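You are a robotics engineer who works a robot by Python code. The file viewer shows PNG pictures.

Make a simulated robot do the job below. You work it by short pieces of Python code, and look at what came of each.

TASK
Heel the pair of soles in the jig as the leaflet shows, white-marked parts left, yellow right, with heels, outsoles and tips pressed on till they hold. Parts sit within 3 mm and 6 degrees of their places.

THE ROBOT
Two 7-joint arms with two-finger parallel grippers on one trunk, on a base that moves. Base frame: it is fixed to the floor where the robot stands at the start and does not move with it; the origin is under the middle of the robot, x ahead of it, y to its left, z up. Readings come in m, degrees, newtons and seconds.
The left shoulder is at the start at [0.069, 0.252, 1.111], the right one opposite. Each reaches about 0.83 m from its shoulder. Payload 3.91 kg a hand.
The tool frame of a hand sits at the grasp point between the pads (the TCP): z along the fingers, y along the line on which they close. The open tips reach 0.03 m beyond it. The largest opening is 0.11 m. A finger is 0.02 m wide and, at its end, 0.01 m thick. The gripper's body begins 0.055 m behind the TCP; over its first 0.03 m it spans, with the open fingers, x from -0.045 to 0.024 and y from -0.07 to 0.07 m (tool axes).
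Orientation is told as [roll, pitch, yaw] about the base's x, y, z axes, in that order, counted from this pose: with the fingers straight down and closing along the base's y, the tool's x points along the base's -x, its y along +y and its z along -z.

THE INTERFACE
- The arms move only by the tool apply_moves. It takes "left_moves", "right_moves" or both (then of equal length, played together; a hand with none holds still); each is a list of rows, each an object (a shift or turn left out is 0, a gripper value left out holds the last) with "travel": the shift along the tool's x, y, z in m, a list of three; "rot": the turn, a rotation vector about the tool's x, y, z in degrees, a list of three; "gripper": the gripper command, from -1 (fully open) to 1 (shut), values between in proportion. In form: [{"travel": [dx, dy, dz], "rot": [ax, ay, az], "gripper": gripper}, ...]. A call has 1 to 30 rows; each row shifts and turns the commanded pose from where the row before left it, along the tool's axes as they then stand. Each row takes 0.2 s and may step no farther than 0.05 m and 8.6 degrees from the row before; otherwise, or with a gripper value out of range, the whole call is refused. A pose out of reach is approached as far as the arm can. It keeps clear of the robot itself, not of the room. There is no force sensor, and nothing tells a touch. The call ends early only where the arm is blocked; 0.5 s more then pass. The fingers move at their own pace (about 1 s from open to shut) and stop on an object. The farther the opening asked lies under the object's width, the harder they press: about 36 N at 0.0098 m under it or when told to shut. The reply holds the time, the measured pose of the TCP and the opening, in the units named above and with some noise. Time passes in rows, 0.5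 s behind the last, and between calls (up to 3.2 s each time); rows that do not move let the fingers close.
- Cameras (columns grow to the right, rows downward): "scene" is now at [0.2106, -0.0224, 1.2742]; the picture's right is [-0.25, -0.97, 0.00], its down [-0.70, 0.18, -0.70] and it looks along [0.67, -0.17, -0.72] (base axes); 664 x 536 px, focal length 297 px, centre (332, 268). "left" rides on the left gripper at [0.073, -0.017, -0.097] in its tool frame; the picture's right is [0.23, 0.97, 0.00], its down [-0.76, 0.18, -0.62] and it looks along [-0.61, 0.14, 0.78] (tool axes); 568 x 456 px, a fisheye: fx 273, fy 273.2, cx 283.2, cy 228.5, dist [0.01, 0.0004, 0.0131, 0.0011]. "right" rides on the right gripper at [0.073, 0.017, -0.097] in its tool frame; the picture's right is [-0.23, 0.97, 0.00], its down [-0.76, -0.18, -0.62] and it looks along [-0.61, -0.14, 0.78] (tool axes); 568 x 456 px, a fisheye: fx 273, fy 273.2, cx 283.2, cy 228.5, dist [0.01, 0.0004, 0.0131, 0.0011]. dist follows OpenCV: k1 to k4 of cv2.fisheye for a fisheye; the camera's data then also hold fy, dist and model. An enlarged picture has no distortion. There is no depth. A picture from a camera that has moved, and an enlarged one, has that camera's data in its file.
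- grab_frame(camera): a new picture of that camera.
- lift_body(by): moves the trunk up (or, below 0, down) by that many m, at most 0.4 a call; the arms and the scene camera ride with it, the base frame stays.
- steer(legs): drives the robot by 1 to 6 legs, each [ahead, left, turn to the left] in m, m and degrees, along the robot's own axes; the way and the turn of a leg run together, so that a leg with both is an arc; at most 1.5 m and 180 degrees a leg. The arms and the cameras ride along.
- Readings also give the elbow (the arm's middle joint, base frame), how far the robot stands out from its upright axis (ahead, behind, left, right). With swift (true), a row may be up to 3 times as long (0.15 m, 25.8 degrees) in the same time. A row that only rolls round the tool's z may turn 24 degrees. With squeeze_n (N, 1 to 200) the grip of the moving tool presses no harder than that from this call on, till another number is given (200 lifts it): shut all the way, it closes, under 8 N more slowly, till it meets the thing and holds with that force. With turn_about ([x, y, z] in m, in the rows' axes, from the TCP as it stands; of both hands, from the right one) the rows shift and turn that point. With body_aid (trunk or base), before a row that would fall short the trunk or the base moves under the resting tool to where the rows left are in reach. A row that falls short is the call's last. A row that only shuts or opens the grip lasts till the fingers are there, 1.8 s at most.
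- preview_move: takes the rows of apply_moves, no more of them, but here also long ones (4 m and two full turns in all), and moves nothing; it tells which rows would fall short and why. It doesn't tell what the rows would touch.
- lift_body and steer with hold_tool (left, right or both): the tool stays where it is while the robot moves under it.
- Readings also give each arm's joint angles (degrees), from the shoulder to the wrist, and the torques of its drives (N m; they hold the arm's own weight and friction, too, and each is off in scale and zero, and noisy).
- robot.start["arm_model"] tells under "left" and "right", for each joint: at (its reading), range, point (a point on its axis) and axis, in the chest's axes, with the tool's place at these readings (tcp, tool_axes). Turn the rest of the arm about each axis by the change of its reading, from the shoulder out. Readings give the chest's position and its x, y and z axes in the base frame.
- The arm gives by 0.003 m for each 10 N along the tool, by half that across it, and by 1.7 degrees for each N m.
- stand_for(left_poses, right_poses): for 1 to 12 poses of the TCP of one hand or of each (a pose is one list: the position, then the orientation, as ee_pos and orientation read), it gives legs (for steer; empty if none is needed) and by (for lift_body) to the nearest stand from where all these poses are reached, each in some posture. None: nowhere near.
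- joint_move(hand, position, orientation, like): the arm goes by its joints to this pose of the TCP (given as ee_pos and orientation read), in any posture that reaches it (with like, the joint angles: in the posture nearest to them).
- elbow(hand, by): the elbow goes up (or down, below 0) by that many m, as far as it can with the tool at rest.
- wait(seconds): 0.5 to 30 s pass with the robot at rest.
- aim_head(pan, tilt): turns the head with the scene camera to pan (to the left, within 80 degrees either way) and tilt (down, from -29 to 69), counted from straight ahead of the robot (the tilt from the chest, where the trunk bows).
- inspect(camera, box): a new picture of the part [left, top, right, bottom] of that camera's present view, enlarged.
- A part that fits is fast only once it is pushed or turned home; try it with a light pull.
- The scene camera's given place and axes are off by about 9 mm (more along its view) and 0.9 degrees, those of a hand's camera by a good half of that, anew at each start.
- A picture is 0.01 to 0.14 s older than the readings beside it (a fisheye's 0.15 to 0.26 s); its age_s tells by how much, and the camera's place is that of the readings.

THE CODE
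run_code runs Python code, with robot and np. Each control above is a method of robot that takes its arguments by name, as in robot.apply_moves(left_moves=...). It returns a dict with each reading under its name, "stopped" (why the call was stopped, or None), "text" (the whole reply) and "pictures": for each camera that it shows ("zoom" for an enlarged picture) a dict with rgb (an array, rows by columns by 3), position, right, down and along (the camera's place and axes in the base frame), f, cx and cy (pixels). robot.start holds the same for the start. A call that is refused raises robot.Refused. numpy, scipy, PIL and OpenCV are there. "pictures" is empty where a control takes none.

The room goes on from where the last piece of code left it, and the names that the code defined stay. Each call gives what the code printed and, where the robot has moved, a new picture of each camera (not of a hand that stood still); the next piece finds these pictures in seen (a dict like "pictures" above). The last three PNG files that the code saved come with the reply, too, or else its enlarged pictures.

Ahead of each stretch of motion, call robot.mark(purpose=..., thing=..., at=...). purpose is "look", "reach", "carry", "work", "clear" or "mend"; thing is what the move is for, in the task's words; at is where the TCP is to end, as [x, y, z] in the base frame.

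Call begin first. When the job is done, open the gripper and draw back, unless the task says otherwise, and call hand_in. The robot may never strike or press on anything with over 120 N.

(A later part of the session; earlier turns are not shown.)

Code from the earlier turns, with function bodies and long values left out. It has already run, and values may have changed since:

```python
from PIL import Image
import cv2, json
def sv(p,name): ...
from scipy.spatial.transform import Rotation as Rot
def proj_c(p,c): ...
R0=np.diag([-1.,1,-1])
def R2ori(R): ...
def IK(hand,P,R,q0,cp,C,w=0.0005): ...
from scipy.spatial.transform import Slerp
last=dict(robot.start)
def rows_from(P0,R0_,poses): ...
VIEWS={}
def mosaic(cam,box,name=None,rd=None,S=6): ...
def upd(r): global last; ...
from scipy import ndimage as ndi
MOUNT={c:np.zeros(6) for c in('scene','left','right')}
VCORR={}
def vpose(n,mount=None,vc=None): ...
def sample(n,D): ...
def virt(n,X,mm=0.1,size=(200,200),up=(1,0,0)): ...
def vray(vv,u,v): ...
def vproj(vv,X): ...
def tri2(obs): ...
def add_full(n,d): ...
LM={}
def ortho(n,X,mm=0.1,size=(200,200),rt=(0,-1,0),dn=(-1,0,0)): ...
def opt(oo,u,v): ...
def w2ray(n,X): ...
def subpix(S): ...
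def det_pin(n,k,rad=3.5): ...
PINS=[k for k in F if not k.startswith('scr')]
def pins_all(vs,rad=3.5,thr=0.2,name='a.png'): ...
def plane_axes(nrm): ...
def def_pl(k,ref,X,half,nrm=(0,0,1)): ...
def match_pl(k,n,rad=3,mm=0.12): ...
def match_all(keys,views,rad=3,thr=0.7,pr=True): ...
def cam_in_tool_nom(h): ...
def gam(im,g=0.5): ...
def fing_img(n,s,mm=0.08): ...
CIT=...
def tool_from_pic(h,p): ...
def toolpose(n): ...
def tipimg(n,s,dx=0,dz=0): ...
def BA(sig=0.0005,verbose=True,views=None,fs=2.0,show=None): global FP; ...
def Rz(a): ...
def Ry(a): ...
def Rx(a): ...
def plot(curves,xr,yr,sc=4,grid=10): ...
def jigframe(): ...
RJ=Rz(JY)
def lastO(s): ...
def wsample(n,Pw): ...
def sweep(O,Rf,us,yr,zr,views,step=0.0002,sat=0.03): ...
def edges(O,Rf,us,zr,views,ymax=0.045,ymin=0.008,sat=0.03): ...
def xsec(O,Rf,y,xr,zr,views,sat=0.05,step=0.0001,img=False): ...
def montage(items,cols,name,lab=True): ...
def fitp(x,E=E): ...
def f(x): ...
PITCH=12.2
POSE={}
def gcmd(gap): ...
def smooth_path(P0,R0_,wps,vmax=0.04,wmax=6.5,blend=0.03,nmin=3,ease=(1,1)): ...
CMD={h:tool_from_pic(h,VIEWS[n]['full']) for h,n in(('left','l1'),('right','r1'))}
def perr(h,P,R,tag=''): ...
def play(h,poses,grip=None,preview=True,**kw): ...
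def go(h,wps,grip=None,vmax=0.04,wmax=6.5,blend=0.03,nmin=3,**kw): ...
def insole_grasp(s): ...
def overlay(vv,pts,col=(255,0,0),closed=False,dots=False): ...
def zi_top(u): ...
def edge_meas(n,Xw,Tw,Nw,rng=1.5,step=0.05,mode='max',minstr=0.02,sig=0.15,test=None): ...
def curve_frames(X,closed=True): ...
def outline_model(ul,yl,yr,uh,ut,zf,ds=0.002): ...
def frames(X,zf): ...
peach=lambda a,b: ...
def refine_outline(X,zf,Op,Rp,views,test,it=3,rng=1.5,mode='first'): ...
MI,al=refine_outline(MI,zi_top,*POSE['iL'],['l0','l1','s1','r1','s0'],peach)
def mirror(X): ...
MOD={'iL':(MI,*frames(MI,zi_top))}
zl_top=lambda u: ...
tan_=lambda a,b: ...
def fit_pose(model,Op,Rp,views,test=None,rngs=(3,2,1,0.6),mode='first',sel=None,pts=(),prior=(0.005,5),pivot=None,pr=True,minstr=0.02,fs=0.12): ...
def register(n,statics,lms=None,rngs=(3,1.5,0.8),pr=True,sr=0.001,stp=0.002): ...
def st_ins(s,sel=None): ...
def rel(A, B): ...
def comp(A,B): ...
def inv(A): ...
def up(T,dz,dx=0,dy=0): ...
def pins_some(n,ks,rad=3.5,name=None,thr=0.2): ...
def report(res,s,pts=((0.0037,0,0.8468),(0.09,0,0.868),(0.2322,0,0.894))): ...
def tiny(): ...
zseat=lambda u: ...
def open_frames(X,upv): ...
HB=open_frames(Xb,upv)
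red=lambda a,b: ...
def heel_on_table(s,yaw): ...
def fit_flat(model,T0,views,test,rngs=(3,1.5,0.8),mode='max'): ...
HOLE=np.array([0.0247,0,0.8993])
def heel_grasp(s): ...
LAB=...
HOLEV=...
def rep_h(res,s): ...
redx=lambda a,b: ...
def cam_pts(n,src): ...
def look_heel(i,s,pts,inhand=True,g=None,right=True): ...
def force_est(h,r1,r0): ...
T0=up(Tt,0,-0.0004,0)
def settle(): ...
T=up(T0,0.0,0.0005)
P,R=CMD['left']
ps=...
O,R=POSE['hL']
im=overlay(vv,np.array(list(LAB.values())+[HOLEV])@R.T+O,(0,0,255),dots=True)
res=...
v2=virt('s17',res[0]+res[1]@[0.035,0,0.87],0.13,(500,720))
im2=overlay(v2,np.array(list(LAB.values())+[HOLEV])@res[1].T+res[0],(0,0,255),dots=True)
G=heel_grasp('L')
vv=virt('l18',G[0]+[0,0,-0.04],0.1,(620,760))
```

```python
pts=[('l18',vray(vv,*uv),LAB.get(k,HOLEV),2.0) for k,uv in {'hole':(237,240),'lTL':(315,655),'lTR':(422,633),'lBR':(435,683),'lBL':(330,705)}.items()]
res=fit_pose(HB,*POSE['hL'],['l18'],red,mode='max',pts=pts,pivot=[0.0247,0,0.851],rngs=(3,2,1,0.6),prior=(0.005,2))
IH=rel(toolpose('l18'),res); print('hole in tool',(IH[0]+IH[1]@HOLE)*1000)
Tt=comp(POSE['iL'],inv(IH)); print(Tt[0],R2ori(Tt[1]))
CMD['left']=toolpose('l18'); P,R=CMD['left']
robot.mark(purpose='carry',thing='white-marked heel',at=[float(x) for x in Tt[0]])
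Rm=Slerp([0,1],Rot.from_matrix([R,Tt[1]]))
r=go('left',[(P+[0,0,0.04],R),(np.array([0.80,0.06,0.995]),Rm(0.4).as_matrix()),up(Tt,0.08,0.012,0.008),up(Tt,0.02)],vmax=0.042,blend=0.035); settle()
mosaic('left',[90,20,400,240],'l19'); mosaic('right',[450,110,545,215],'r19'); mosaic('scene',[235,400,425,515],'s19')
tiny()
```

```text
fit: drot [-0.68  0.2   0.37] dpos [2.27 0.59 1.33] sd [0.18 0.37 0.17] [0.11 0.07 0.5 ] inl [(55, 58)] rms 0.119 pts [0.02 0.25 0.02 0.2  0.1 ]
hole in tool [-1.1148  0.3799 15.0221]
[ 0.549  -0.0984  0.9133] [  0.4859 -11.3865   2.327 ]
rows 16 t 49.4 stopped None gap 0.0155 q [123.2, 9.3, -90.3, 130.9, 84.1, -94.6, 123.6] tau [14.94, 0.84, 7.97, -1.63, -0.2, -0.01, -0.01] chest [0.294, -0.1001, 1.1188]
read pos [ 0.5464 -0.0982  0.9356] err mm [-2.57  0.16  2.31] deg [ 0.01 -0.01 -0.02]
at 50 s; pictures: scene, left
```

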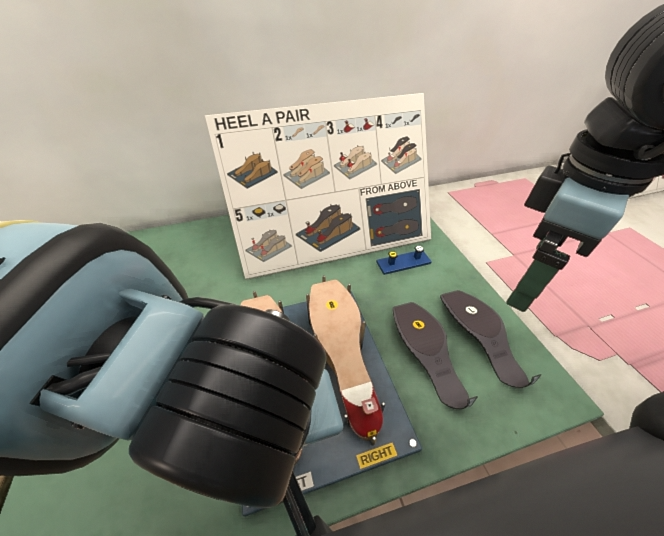

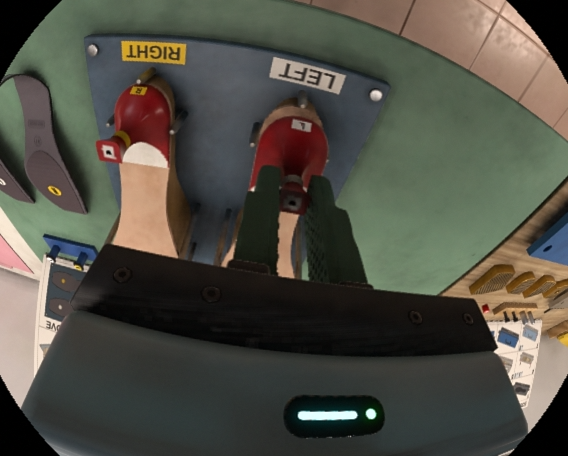

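```python
def reg_left_L(l):
    match_all(['labL','labR'],[l],rad=6,pr=False); register(l,[],sr=0.002,pr=False)
    pins_some(l,['Lheel','Lh_r','Lh_l','Rh_l'],rad=1.2,name='b.png',thr=0.33)
    xi=MOD['iR'][0][:,0]
    register(l,[st_ins('R',(xi>0.07)&(xi<0.14)),st_ins('L',MOD['iL'][0][:,0]<0.010)],sr=0.002,rngs=(1.5,0.8))
    perr('left',*toolpose(l),'true')
def reg_right(r_,ref='r17',extra=()):
    VCORR[r_]=VCORR[ref].copy(); match_all(['labL','labR']+list(extra),[r_],rad=6,pr=False); register(r_,[],sr=0.001,pr=False)
    pins_some(r_,['Lheel','Rheel','Rh_r'],rad=1.2,thr=0.28); register(r_,[],sr=0.001)
reg_left_L('l19'); reg_right('r19')
g=comp(toolpose('l19'),IH); rep_h(g,'L')
its=[];V19={}
for n in('l19','r19'):
    vv=virt(n,g[0]+g[1]@[0.03,0,0.862],0.14,(560,640)); V19[n]=vv; vv['rgb']=gam(vv['rgb'],0.7); overlay(vv,HB[0][::2]@g[1].T+g[0],(0,255,255),dots=True)
    its.append((overlay(vv,np.array(list(LAB.values())+[HOLEV])@g[1].T+g[0],(0,0,255),dots=True),n))
montage(its,2,'a.png')
```

```text
reg l19 [-0.371 -0.008 -0.123] [ 0.8  -0.35 -1.91] sd [0.17 0.5  0.28] inl [(64, 67), (14, 16)] rms 0.04 lm {'labL': 0.06, 'labR': 0.14, 'Lh_r': 0.23, 'Rh_l': 0.5}
true pos [ 0.5463 -0.0977  0.9325] err mm [-2.63  0.69 -0.8 ] deg [-0.21 -0.08 -0.14]
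reg r19 [-0.001 -0.001 -0.01 ] [ 1.41 -1.96 -1.34] sd [0.24 0.8  0.85] inl [] rms None lm {'labL': 0.13, 'labR': 0.08, 'Lheel': 0.46, 'Rheel': 0.09}
heel vs insole: rot [-0.21 -0.07 -0.14] socket [-2.54  0.52 19.21] top [-2.6   0.7  19.21]
at 50 s; pictures: b.png, a.png
```

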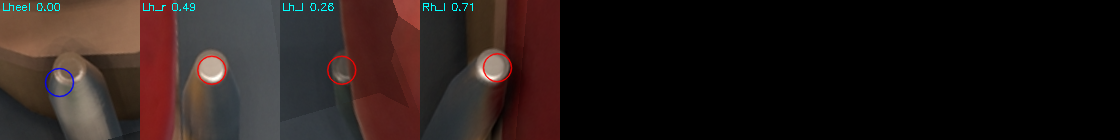

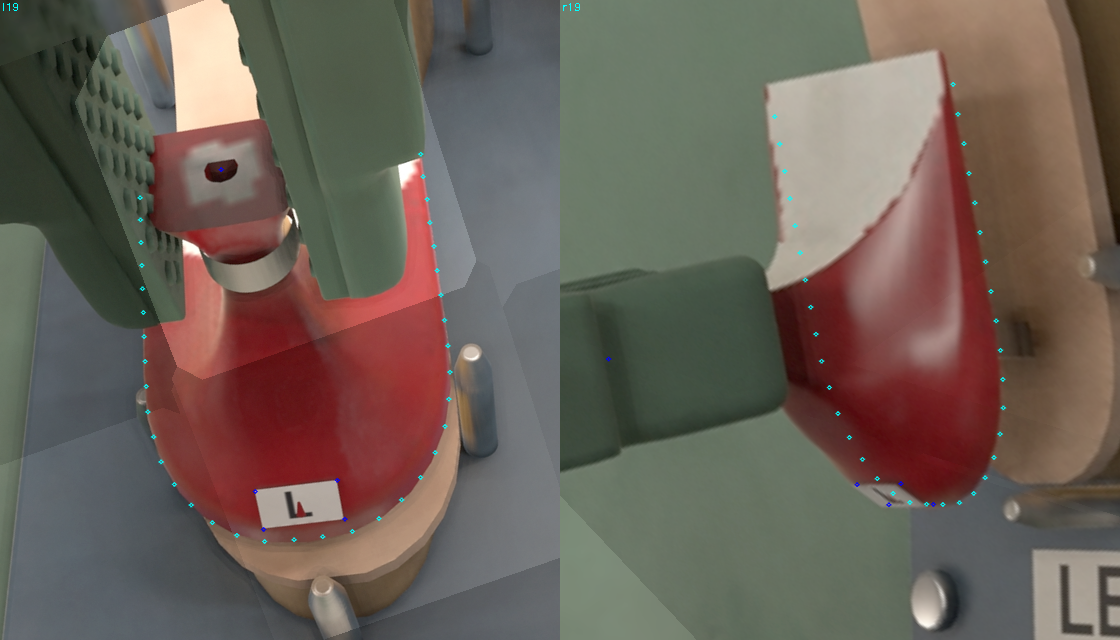

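```python
_em=edge_meas; FACE=[None]
def edge_meas(n,Xw,Tw,Nw,**kw):
    off,stg,nrm,c=_em(n,Xw,Tw,Nw,**kw)
    if FACE[0] is not None:
        d=Xw-vpose(n)[0]; d/=np.linalg.norm(d,axis=1)[:,None]; off[(d*Nw).sum(1)>FACE[0]]=np.nan
    return off,stg,nrm,c
def fit_heel(g,views,pp):
    FACE[0]=0.3
    try: return fit_pose(HB,*g,views,redx,mode='max',pts=pp,pivot=[0.0247,0,0.851],rngs=(1.5,1.0,0.7),prior=(0.003,0.7))
    finally: FACE[0]=None
pp=cam_pts('l19',pts)+[('r19',vray(V19['r19'],u-560,v),np.array(X),0.7) for (u,v),X in [((942,51),(0.0654,-0.0225,0.858)),((765,85),(0.0654,0.0225,0.858))]]
res=fit_heel(g,['l19','r19'],pp); rep_h(res,'L')
CMD['left']=toolpose('l19'); IH=rel(toolpose('l19'),res); Tt=up(comp(POSE['iL'],inv(IH)),0,0,0.0002)
r=play('left',[up(Tt,0.018),up(Tt,0.0145),up(Tt,0.0105),up(Tt,0.007)]); settle(); r0=dict(last)
mosaic('left',[90,20,400,240],'l20'); reg_left_L('l20'); g=comp(toolpose('l20'),IH); rep_h(g,'L')
vv=virt('l20',g[0]+g[1]@[0.03,0,0.862],0.14,(560,640)); vv['rgb']=gam(vv['rgb'],0.7); overlay(vv,HB[0][::2]@g[1].T+g[0],(0,255,255),dots=True)
Image.fromarray(overlay(vv,np.array(list(LAB.values())+[HOLEV])@g[1].T+g[0],(0,0,255),dots=True)).save('a.png')
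```

```text
fit: drot [ 0.04 -0.26 -0.05] dpos [-0.13 -0.04  0.53] sd [0.16 0.28 0.17] [0.09 0.05 0.1 ] inl [(51, 57), (37, 37)] rms 0.127 pts [0.23 0.11 0.16 0.11 0.06 0.46 0.44]
heel vs insole: rot [-0.18 -0.33 -0.19] socket [-2.67  0.48 19.73] top [-2.95  0.64 19.73]
rows 4 t 51.0 stopped None gap 0.0155 q [121.7, 9.4, -91.9, 130.3, 82.3, -93.8, 123.0] tau [14.4, 0.41, 7.65, -1.34, -0.37, 0.16, 0.0] chest [0.294, -0.1001, 1.1188]
read pos [ 0.5497 -0.0972  0.9209] err mm [0.32 0.87 1.11] deg [ 0.33  0.24 -0.02]
reg l20 [-0.426  0.005 -0.313] [-0.15  0.63 -2.53] sd [0.19 0.53 0.31] inl [(53, 53), (12, 13)] rms 0.062 lm {'labL': 0.22, 'labR': 0.07, 'Lh_r': 0.1, 'Rh_l': 0.47}
true pos [ 0.5493 -0.0981  0.919 ] err mm [-0.04 -0.   -0.83] deg [-0.08  0.21 -0.26]
heel vs insole: rot [-0.07  0.22 -0.26] socket [-0.27  0.09  6.15] top [-0.09  0.16  6.15]
at 51 s; pictures: scene, left, b.png, a.png
```

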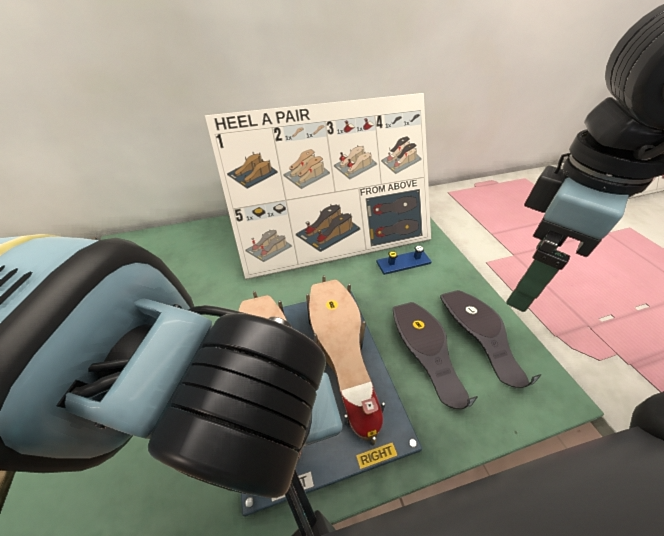

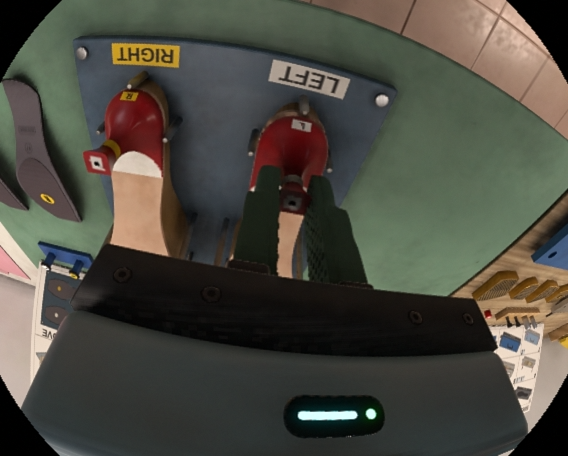

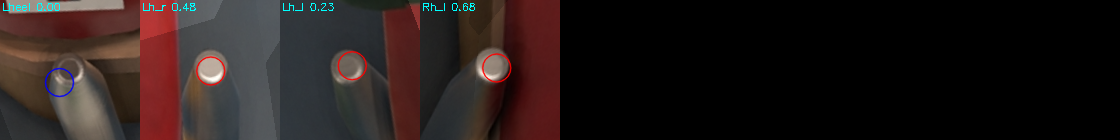

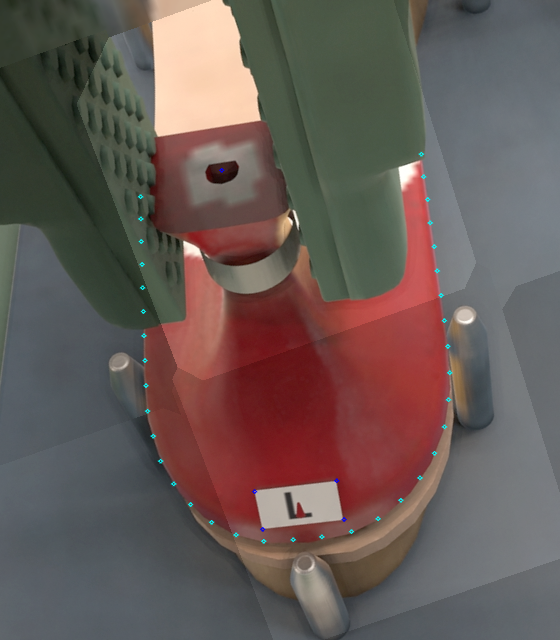

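```python
robot.mark(purpose='work',thing='white-marked heel',at=[float(x) for x in Tt[0]])
T0=up(Tt,0,0.0002,0)
r=play('left',[up(T0,0.0035),up(T0,0.0),up(T0,-0.003,0.0003),up(T0,-0.006,0.0006),up(T0,-0.0095,0.0009)]); settle()
print('F',force_est('left',last,r0))
mosaic('left',[250,85,345,180],'l21'); mosaic('right',[450,110,545,215],'r21'); reg_right('r21')
c=POSE['iL'][0]+POSE['iL'][1]@[0.03,-0.02,0.85]
pa=gam(virt('r21',c,0.12,(400,600))['rgb'],0.7); pl=VIEWS['l21']['tiles'][0]['rgb']
montage([(pa,'pressed'),(gam(pl,0.7),'l')],2,'a.png')
```

```text
rows 5 t 52.8 stopped None gap 0.0156 q [121.0, 9.4, -93.0, 130.5, 80.4, -93.6, 123.3] tau [8.11, -1.01, 1.05, -0.96, 0.19, 1.16, 0.09] chest [0.2935, -0.1008, 1.118]
read pos [ 0.5499 -0.0969  0.9156] err mm [-0.58  1.13 12.31] deg [ 0.26 -0.46 -0.04]
F [ -0.8  -3.4 -26.4]
reg r21 [-0.001  0.    -0.001] [ 1.16 -2.32 -0.39] sd [0.2  0.65 0.65] inl [] rms None lm {'labL': 0.05, 'labR': 0.01, 'Lheel': 0.2}
at 53 s; pictures: scene, left, a.png
```

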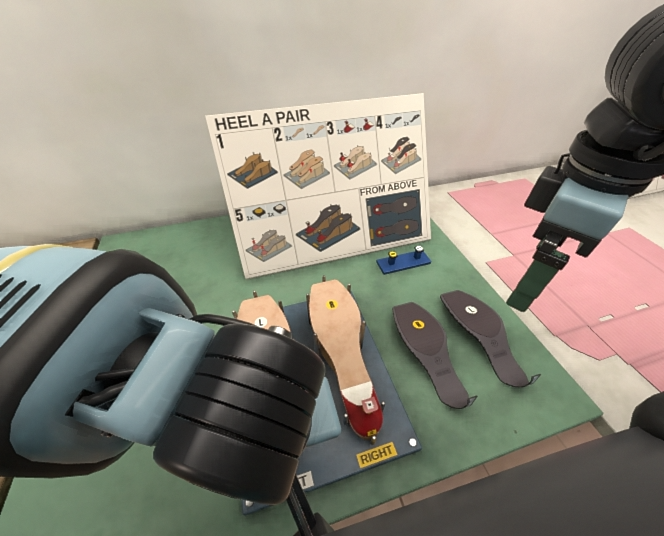

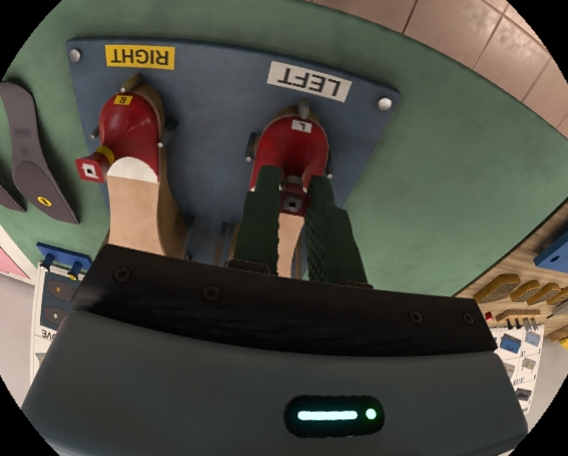

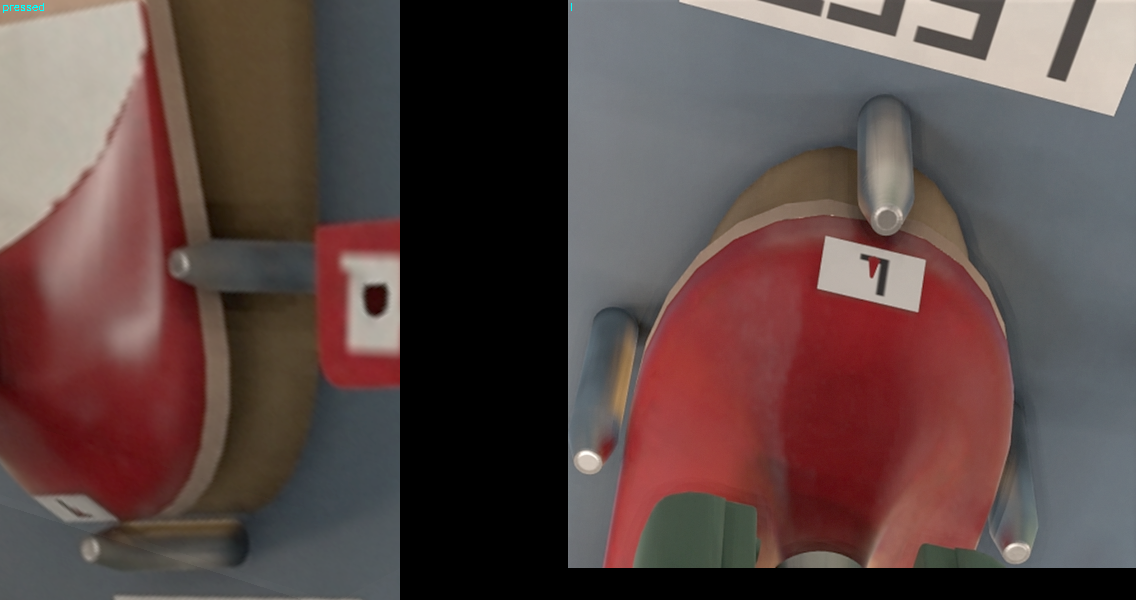

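```python
r=play('left',[up(T0,-0.004,0.0004),up(T0,0.001),up(T0,0.005)]); settle()
print('F',force_est('left',last,r0),last['left_ee_pos'])
mosaic('left',[250,85,345,180],'l22'); mosaic('right',[450,110,545,215],'r22'); reg_right('r22')
pb=gam(virt('r22',c,0.12,(400,600))['rgb'],0.7); pl=VIEWS['l22']['tiles'][0]['rgb']
montage([(pb,'pulled'),(gam(pl,0.7),'l')],2,'a.png')
```

```text
rows 3 t 54.2 stopped None gap 0.0155 q [121.4, 9.4, -91.9, 130.4, 82.0, -94.0, 123.1] tau [14.7, 0.5, 7.77, -0.43, -0.31, 0.14, 0.07] chest [0.294, -0.0993, 1.1184]
read pos [ 0.5483 -0.0971  0.9198] err mm [-1.28  0.97  2.01] deg [ 0.34  0.14 -0.02]
F [-0.1  0.2 -1. ] [0.5483, -0.0971, 0.9198]
reg r22 [-0.001  0.    -0.003] [ 1.6  -2.54 -0.37] sd [0.21 0.67 0.64] inl [] rms None lm {'labL': 0.03, 'labR': 0.05, 'Lheel': 0.23}
at 55 s; pictures: scene, left, a.png
```

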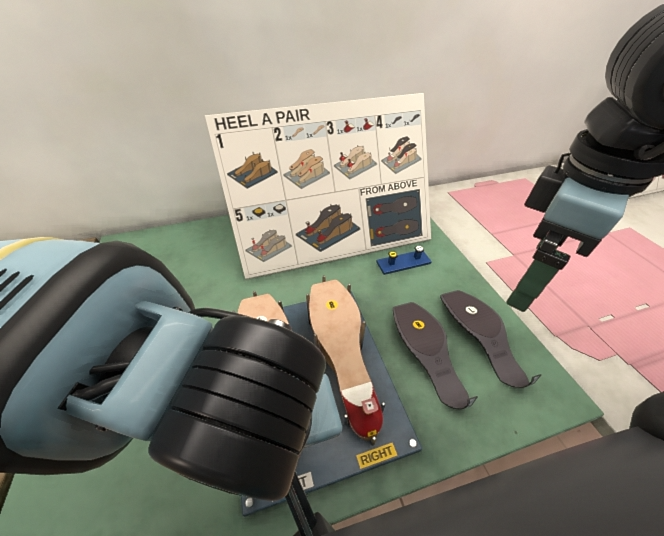

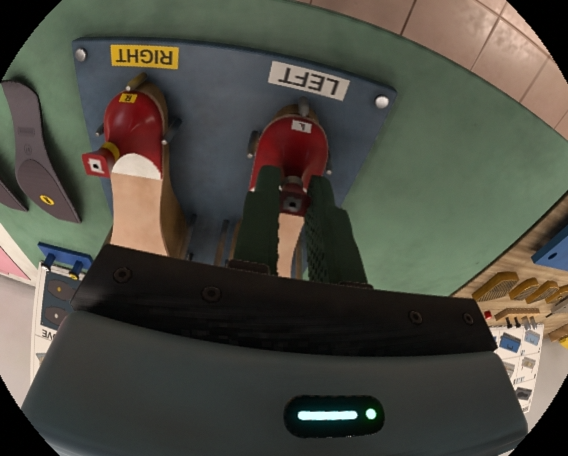

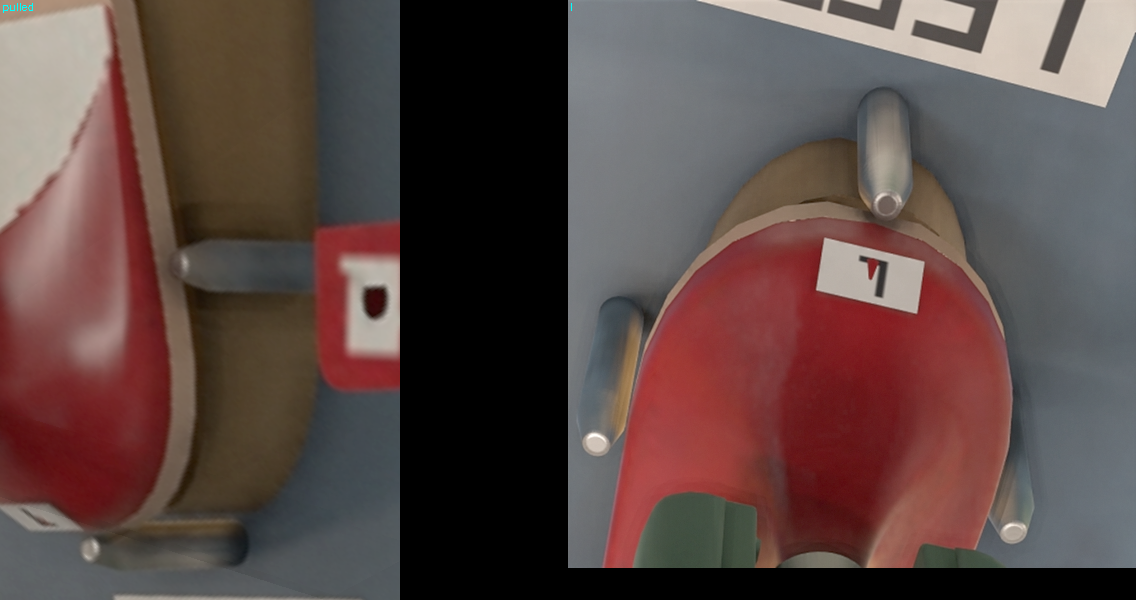

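```python
T=up(T0,0.0003,0.0007)
r=play('left',[up(T0,0.0022,0.0005),T])
RO=Rz(-80)@Ry(-42)@R0; PO=np.array([0.615,0.085,1.03])
print(R2ori(RO))
robot.mark(purpose='clear',thing='white-marked heel',at=[float(x) for x in PO])
r=play('left',[T],grip=gcmd(0.04))
P,R=CMD['left']
ps=smooth_path(P,R,[(P+[-0.002,0,0.05],R),(PO,RO)],vmax=0.045,wmax=8.0,blend=0.03)
q=np.array(last['left_joint angles']);cp=np.array(last['chest position']);C=np.array(last['chest axes']).T
for p in ps[::4]+[ps[-1]]:
    q,e=IK('left',p[0],p[1],q,cp,C); print(p[0],q.round(),round(e,3))
print(len(ps),robot.preview_move(left_moves=rows_from(P,R,ps))['text'])
```

```text
rows 2 t 55.6 stopped None gap 0.0155 q [120.9, 9.5, -92.6, 130.3, 81.2, -93.8, 123.0] tau [14.68, 0.26, 7.77, -1.0, -0.28, 0.13, -0.01] chest [0.2939, -0.0994, 1.1185]
read pos [ 0.5504 -0.0964  0.916 ] err mm [0.12 1.64 2.91] deg [ 0.34  0.04 -0.02]
[  0. -42. -80.]
rows 1 t 56.1 stopped None gap 0.0404 q [121.0, 9.5, -92.6, 130.3, 81.2, -93.8, 123.0] tau [14.82, -0.09, 7.79, -0.86, -0.26, 0.09, 0.02] chest [0.2939, -0.0993, 1.1185]
read pos [ 0.5505 -0.0964  0.916 ] err mm [0.22 1.64 2.91] deg [ 0.34  0.04 -0.02]
[ 0.5499 -0.098   0.9219] [121.   9. -92. 130.  82. -94. 123.] 0.0
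[ 0.5642 -0.0544  0.979 ] [126.  24. -84. 141.  83. -90. 100.] 0.0
[0.5881 0.0112 1.003 ] [ 169.   43. -127.  143.   95.  -39.   49.] 1.803
[0.611  0.0741 1.026 ] [ 161.   70. -122.  139.  116.  -46.  -15.] 0.0
[0.615 0.085 1.03 ] [ 159.   73. -121.  136.  121.  -49.  -27.] 0.0
15 left hand would fall short: row 7, 8, 9, 10, 11, 12, 13, 14 (row 7: joint 4 at its end (1 is at the shoulder); short by 0.01 m and 4.0 degrees; another posture of the arm reaches the last pose; with body_aid the robot looks for a place from which the rows are in reach)
at 56 s; pictures: scene, left
```

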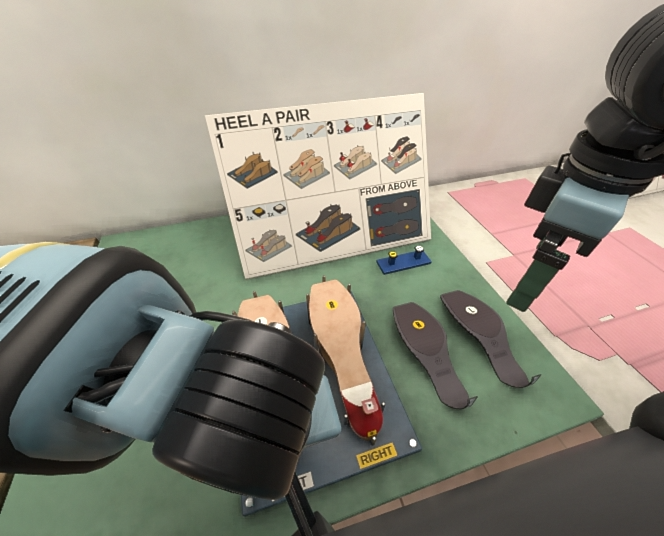

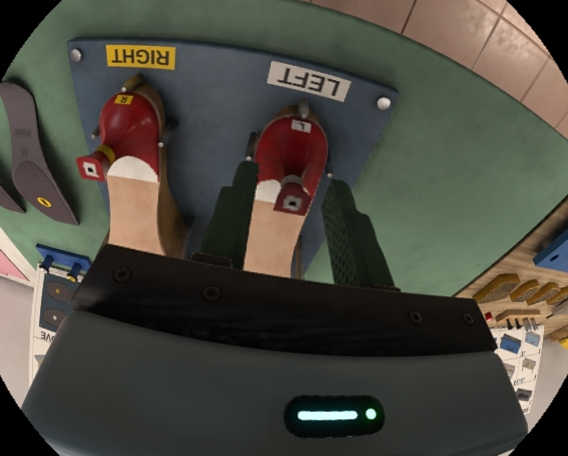

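```python
def pred_px(h,T,X):
    o=T[0]+T[1]@(CIT[h][0]+CIT[h][1]@MOUNT[h][3:]); Rc=T[1]@CIT[h][1]
    return proj_c(VIEWS['l1']['full'],(np.array(X)-o)@Rc).round(),o
keyp=[[0.553,-0.097,0.9],[0.557,-0.207,0.9],[0.62,-0.095,0.87],[0.76,-0.09,0.9],[0.765,-0.2,0.9],[0.514,-0.099,0.828]]
for PO,yaw,til in [([0.665,0.085,1.02],-88,45),([0.655,0.10,1.01],-85,48)]:
    RO=Rz(yaw)@Ry(-til)@R0; PO=np.array(PO)
    print(*pred_px('left',(PO,RO),keyp))
    Rm=Slerp([0,1],Rot.from_matrix([R,RO]))
    ps=smooth_path(P,R,[(P+[0.0,0,0.045],R),(np.array([0.635,-0.02,1.0]),Rm(0.4).as_matrix()),(PO,RO)],vmax=0.045,wmax=8.0,blend=0.03)
    print(len(ps),robot.preview_move(left_moves=rows_from(P,R,ps))['text'])
```

```text
[[181. 123.]
 [195. 155.]
 [241. 111.]
 [348. 157.]
 [323. 180.]
 [170.  73.]] [0.6409 0.2026 1.0394]
16 every row is in reach
[[181. 125.]
 [192. 152.]
 [240. 113.]
 [344. 160.]
 [317. 178.]
 [169.  72.]] [0.6247 0.2171 1.0232]
16 every row is in reach
at 56 s; pictures: scene
```

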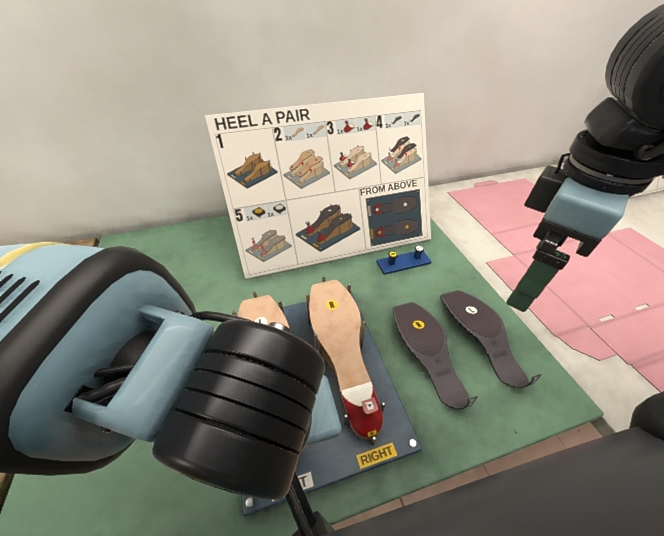

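```python
PO=np.array([0.655,0.10,1.02]); RO=Rz(-85)@Ry(-53)@R0
print(*pred_px('left',(PO,RO),keyp))
Rm=Slerp([0,1],Rot.from_matrix([R,RO]))
ps=smooth_path(P,R,[(P+[0.0,0,0.045],R),(np.array([0.635,-0.02,1.0]),Rm(0.4).as_matrix()),(PO,RO)],vmax=0.045,wmax=8.0,blend=0.03)
robot.mark(purpose='clear',thing='white-marked heel',at=[float(x) for x in PO])
r=play('left',ps,grip={5:-1.0}); settle()
```

```text
[[186. 102.]
 [196. 129.]
 [245.  90.]
 [349. 139.]
 [322. 156.]
 [173.  50.]] [0.6246 0.2178 1.0228]
rows 16 t 59.6 stopped None gap 0.1093 q [104.7, 74.5, -67.2, 125.7, 124.5, -56.5, -41.9] tau [11.1, 2.63, 8.28, -1.04, 0.3, 0.7, 0.1] chest [0.295, -0.0997, 1.1159]
read pos [0.6561 0.0998 1.0251] err mm [ 1.1 -0.2  5.1] deg [ 0.21 -0.1   0.16]
at 60 s; pictures: scene, left
```

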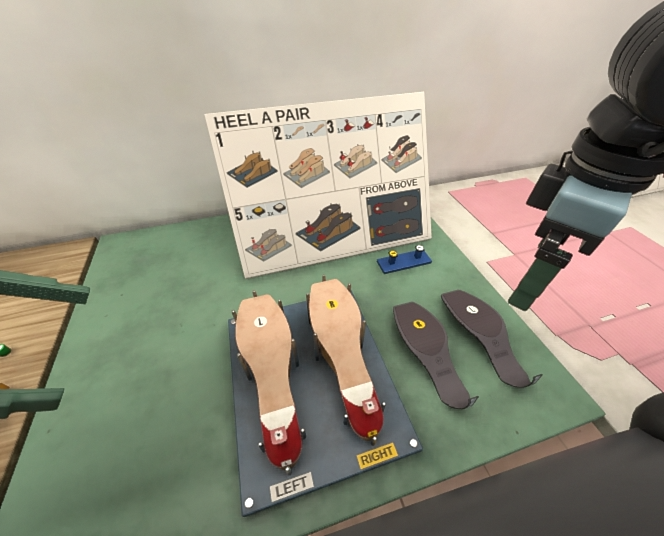

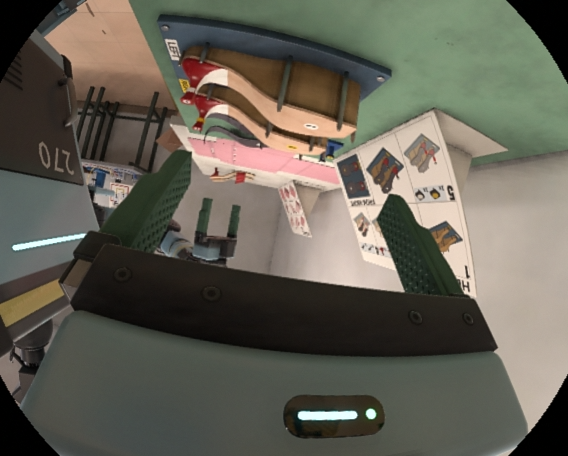

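```python
mosaic('left',[150,10,395,175],'l23'); mosaic('scene',[225,240,545,515],'s23'); mosaic('right',[215,30,545,285],'r23')
pins_some('s23',PINS); match_all(['labL','labR'],['s23'],pr=False); register('s23',[])
VCORR['r23']=VCORR['r7'].copy(); match_all(['labL','labR','oR','oL','oR37','oL37','oRmm','oLmm','tR','tL'],['r23'],rad=6,pr=False); register('r23',[],sr=0.002)
for s in 'LR':
    res=fit_pose(MOD['i'+s],*POSE['i'+s],['s23','r23'],peach,pivot=[0.09,0,0.868],prior=(0.002,0.3),sel=MOD['i'+s][0][:,0]>0.07); report(res,s); POSE['i'+s]=res
match_all(['labL'],['l23'],rad=8)
xi=MOD['iL'][0][:,0]
register('l23',[st_ins('L',xi>0.07),st_ins('R',MOD['iR'][0][:,0]>0.07)],rngs=(6,4,2,1,0.8),sr=0.003)
vv=virt('l23',[0.64,-0.14,0.875],0.22,(1300,520),up=(0,0,1)); vv['rgb']=gam(vv['rgb'],0.8)
overlay(vv,np.array([LM[k] for k in PINS]+[POSE['i'+s][0]+POSE['i'+s][1]@HOLEV for s in 'LR']),(0,0,255),dots=True); Image.fromarray(vv['ov']).save('a.png')
OO={'R':np.array([0.5375,-0.3485,0]),'L':np.array([0.5415,-0.4525,0])}
its=[]
for n in('s0','r0','l0','s1','r1','l1','r7','l12'):
    its.append((gam(virt(n,[0.555,-0.35,0.835],0.25,(320,320))['rgb'],0.7),n))
montage(its,4,'b.png')
```

```text
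reg s23 [-0.001 -0.002 -0.004] [ 0.52 -0.44 -0.58] sd [0.17 0.18 0.16] inl [] rms None lm {'Lheel': 0.04, 'Rheel': 0.12, 'Lh_l': 0.02, 'Lh_r': 0.01, 'Rh_l': 0.08, 'Rh_r': 0.04, 'Lm_l': 0.06, 'Lm_r': 0.05, 'Rm_l': 0.09, 'Rm_r': 0.12, 'Lf_l': 0.09, 'Lf_r': 0.04, 'Rf_l': 0.1, 'Rf_r': 0.05, 'Ltoe': 0.04, 'Rtoe': 0.05, 'labL': 0.04, 'labR': 0.04}
reg r23 [ 0.182  0.032 -0.04 ] [ 1.55 -2.65 -2.35] sd [0.35 0.42 0.46] inl [] rms None lm {'labL': 0.02, 'labR': 0.04, 'oR': 0.03, 'oL': 0.07, 'oR37': 0.02, 'oL37': 0.1, 'oRmm': 0.05, 'oLmm': 0.09, 'tR': 0.02, 'tL': 0.13}
fit: drot [ 0.07  0.11 -0.25] dpos [0.34 0.21 0.05] sd [0.09 0.08 0.03] [0.08 0.04 0.07] inl [(186, 186), (45, 45)] rms 0.064 pts 
rot [-0.01  0.14 -0.02] offs [array([-0.18, -0.21,  0.22]), array([-0.13, -0.23,  0.  ]), array([-0.07, -0.28, -0.35])]
fit: drot [ 0.06 -0.    0.02] dpos [ 0.1  -0.04 -0.1 ] sd [0.1  0.07 0.04] [0.08 0.04 0.08] inl [(184, 186), (45, 45)] rms 0.078 pts 
rot [-0.02  0.05  0.04] offs [array([-0.03,  0.88, -0.07]), array([-0.02,  0.94, -0.14]), array([ 0.  ,  1.05, -0.25])]
labL  l23:0.95
reg l23 [-0.22   0.068  0.123] [ 1.94  2.21 -4.2 ] sd [0.33 0.2  0.19] inl [(180, 183), (178, 178)] rms 0.085 lm {'labL': 0.09}
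at 60 s; pictures: a.png, b.png
```

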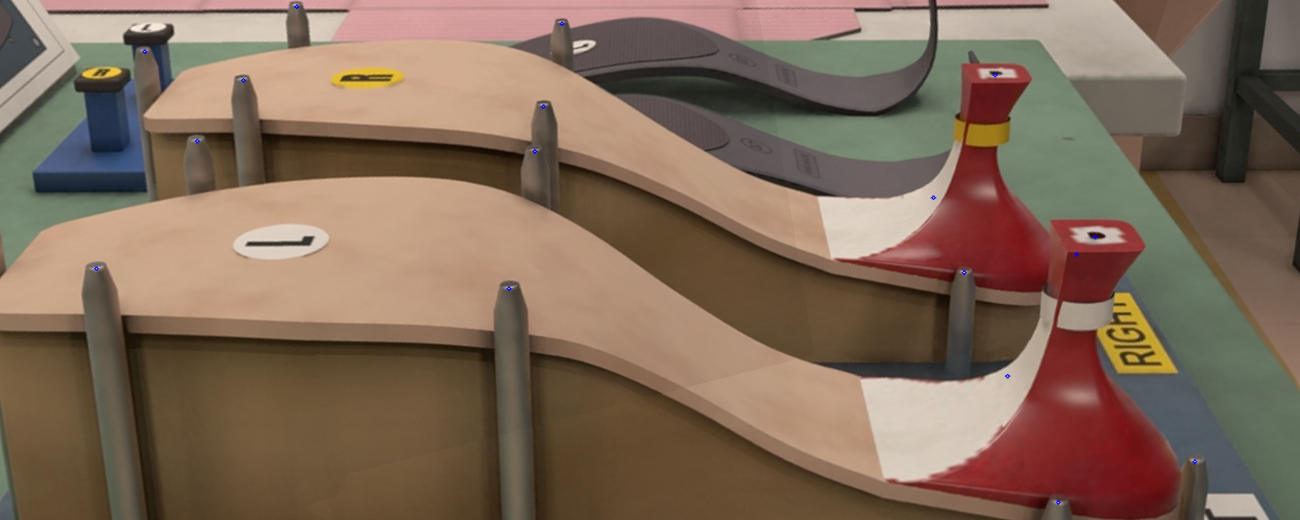

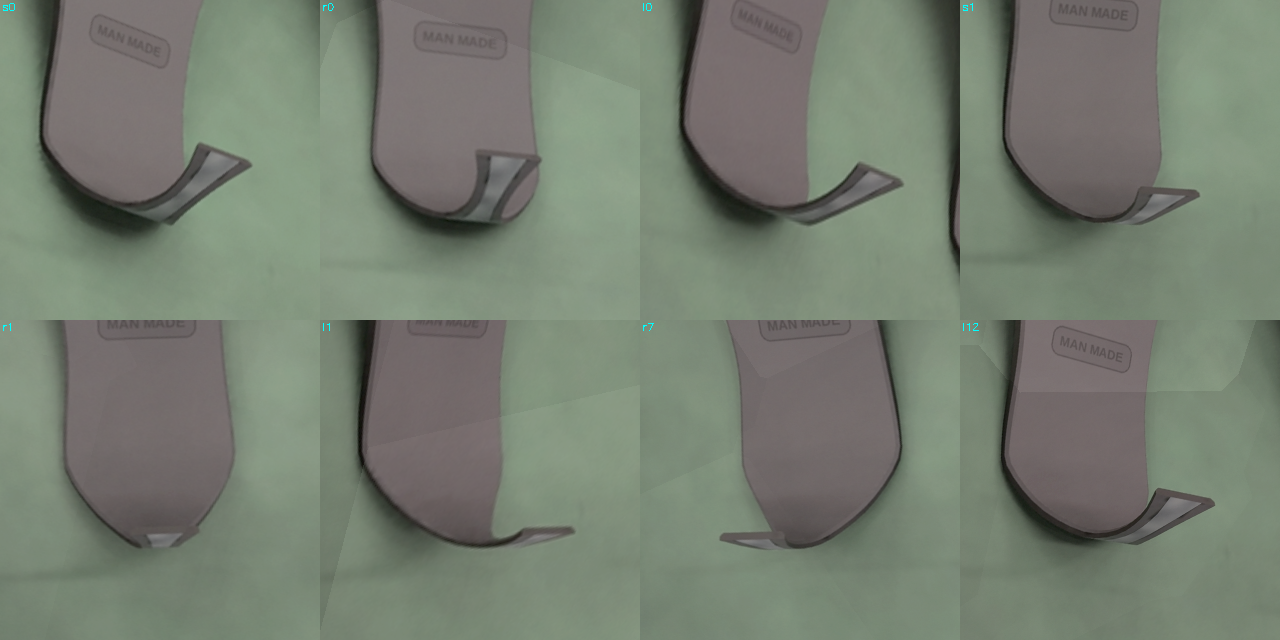

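```python
OO={s:np.r_[(LM['o'+s]-RJ@[0.18,0,0])[:2],0] for s in 'LR'}
EO={s:edges(OO[s],RJ,np.arange(0.048,0.232,0.004),(0.812,0.85),['s0','r0','s1','r1','l1','r7','r23'],ymax=0.045,sat=0.04,ymin=0.011) for s in 'LR'}
c1=[];c2=[]
for i,(s,sg) in enumerate((('L',1),('R',-1))):
    E=EO[s]*1000; c1+=[(E[:,0],sg*E[:,1],i,'.-'),(E[:,0],sg*E[:,2],i,'.-')]; c2+=[(E[:,0],E[:,3],i,'.-')]
    for k in('','37','mm'):
        p=RJ.T@(LM['o'+s+k]-OO[s])*1000; c1.append(([p[0]],[sg*p[1]],i,'.')); c2.append(([p[0]],[p[2]],i,'.')); print(s,k,p)
# the insole in the same table attitude, mark on mark
Xi=(MI-[0.1796,0,0.8987])@Ry(PITCH).T*1000+[180,0,836.6]
c1.append((Xi[:,0],Xi[:,1],2,'-')); c2.append((Xi[:,0],Xi[:,2],2,'-'))
Image.fromarray(np.vstack([plot(c1,(10,250),(-50,50),5),plot(c2,(10,250),(805,860),5)])).save('a.png')
FV={}; its=[]
for n in('s0','r0','l0','l12','r7','s23'):
    FV[n]=virt(n,[0.541,-0.349,0.85],0.1,(420,330)); its.append((gam(FV[n]['rgb'],0.7),n))
montage(its,3,'b.png')
```

```text
L  [180.      -0.     836.5369]
L 37 [113.788   -0.2099 831.864 ]
L mm [ 96.5739   0.0399 825.6247]
R  [180.      -0.     836.6593]
R 37 [113.7736  -0.246  831.8483]
R mm [ 96.5562  -0.2719 825.5003]
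at 60 s; pictures: a.png, b.png
```

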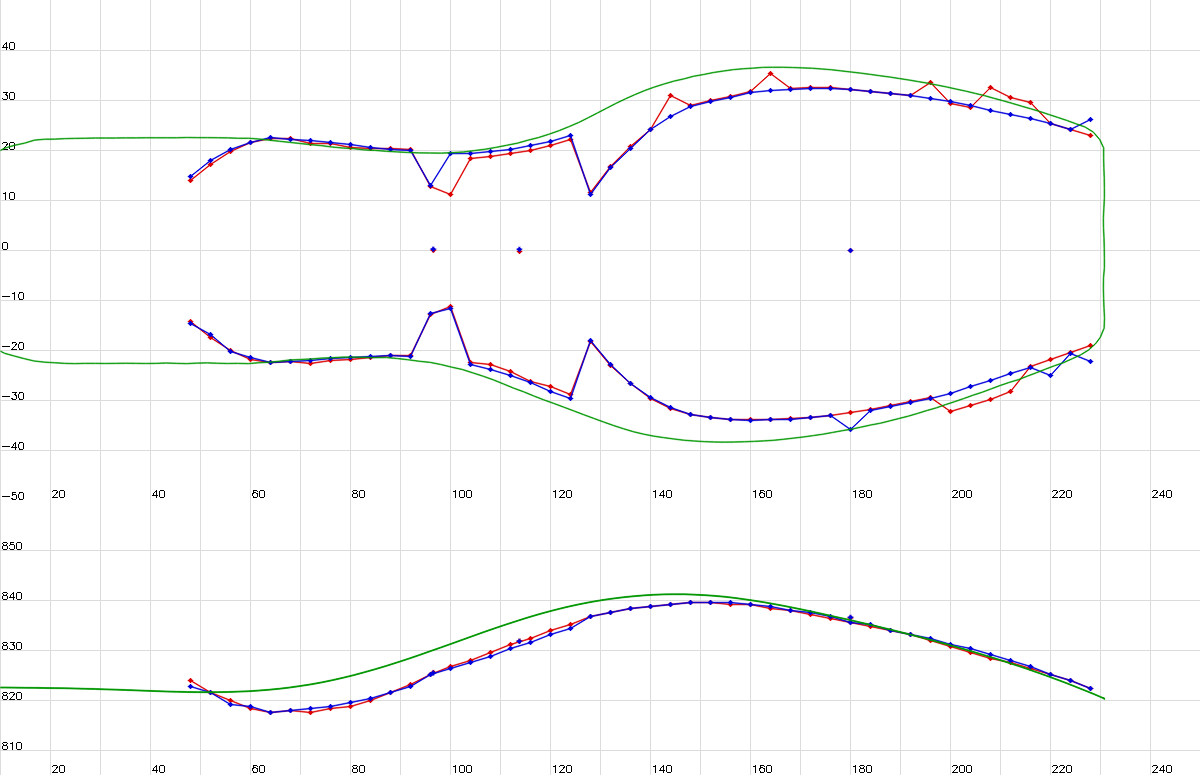

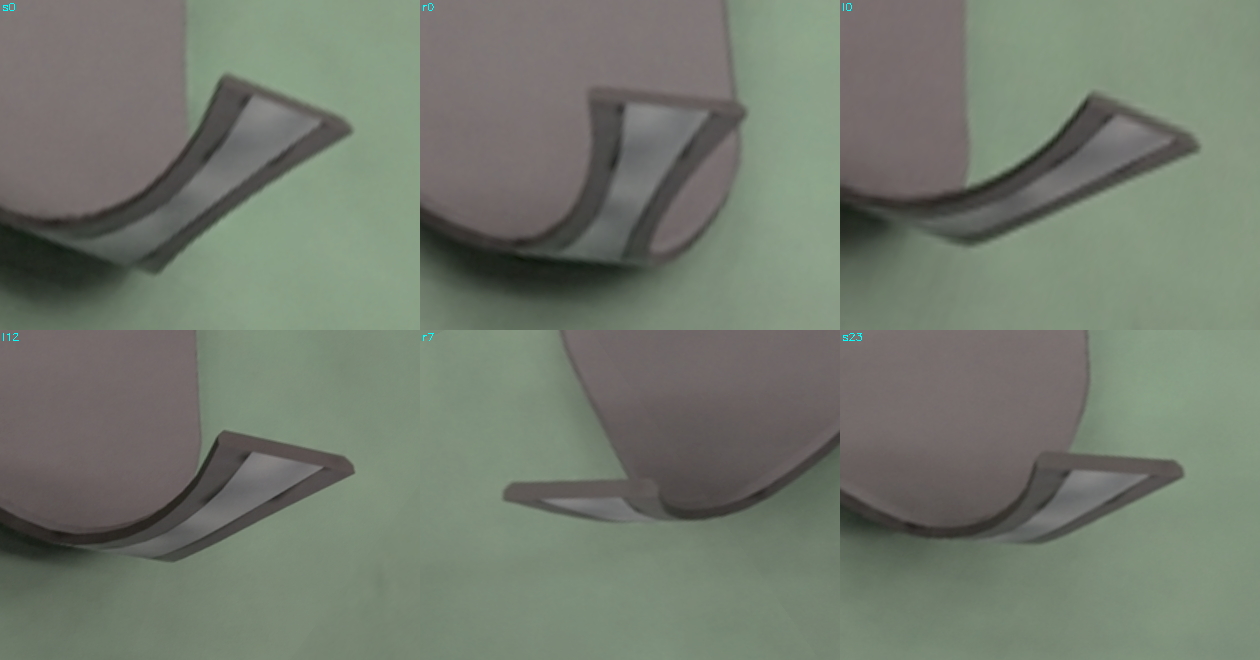

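```python
FC={'l':{'s0':(221,78),'r0':(169,94),'l0':(248,95),'l12':(218,107),'r7':(83,167),'s23':(196,131)},'r':{'s0':(352,129),'r0':(327,111),'l0':(360,148),'l12':(354,141),'r7':(239,165),'s23':(344,143)}}
FLAP={}
for k in FC:
    X,e=tri2([(n,vray(FV[n],*uv)) for n,uv in FC[k].items()]); FLAP[k]=RJ.T@(X-OO['R']); print(k,FLAP[k]*1000,e)
its=[]
for n in('l12','l8','l23','s0'):
    its.append((gam(virt(n,OO['R' if n!='l23' else 'L']+RJ@[0.18,0.02,0.832],0.12,(1000,230),up=(0,-0.7,0.7))['rgb'],0.6),n))
montage(its,1,'a.png')
its=[]
for u in(0.150,0.165,0.180,0.21):
    for sg in(1,-1):
        ys=np.arange(0.024,0.044,0.00007)*sg; zs=np.arange(0.843,0.823,-0.00007)-(0.007 if u>0.2 else 0); Y,Z=np.meshgrid(ys,zs); Pw=np.dstack([np.full_like(Y,u),Y,Z])@RJ.T+OO['R']; S=0
        for n in('l12','l8','s0','r0','r7','r23','r1','s23','l1'):
            im=np.log(sum(wsample(n,Pw+RJ@[d,0,-0.2*d*(u>0.17)]).astype(np.float32) for d in(-0.0007,0,0.0007))/3+15)
            g=np.linalg.norm(ndi.gaussian_filter1d(im,2,axis=1,order=1),axis=2); mx=ndi.maximum_filter1d(g,15,axis=1); S=S+(g/(mx+1e-6))**4*np.tanh(mx/0.01)
        im=np.dstack([np.clip(S/7*255,0,255).astype(np.uint8)]*3).copy()
        for t in range(0,20,5): cv2.line(im,(int(t/0.07),0),(int(t/0.07),285),(120,0,0),1); cv2.line(im,(0,int(t/0.07)),(285,int(t/0.07)),(120,0,0),1)
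        its.append((im,f'u{u} {sg}'))
montage(its,4,'b.png')
```

```text
l [ 42.7053   8.0225 862.586 ] [0.16, 0.36, 0.34, 0.11, 0.31, 0.05]
r [ 42.4146  -8.3601 862.6205] [0.27, 0.05, 0.05, 0.11, 0.24, 0.05]
at 60 s; pictures: a.png, b.png
```

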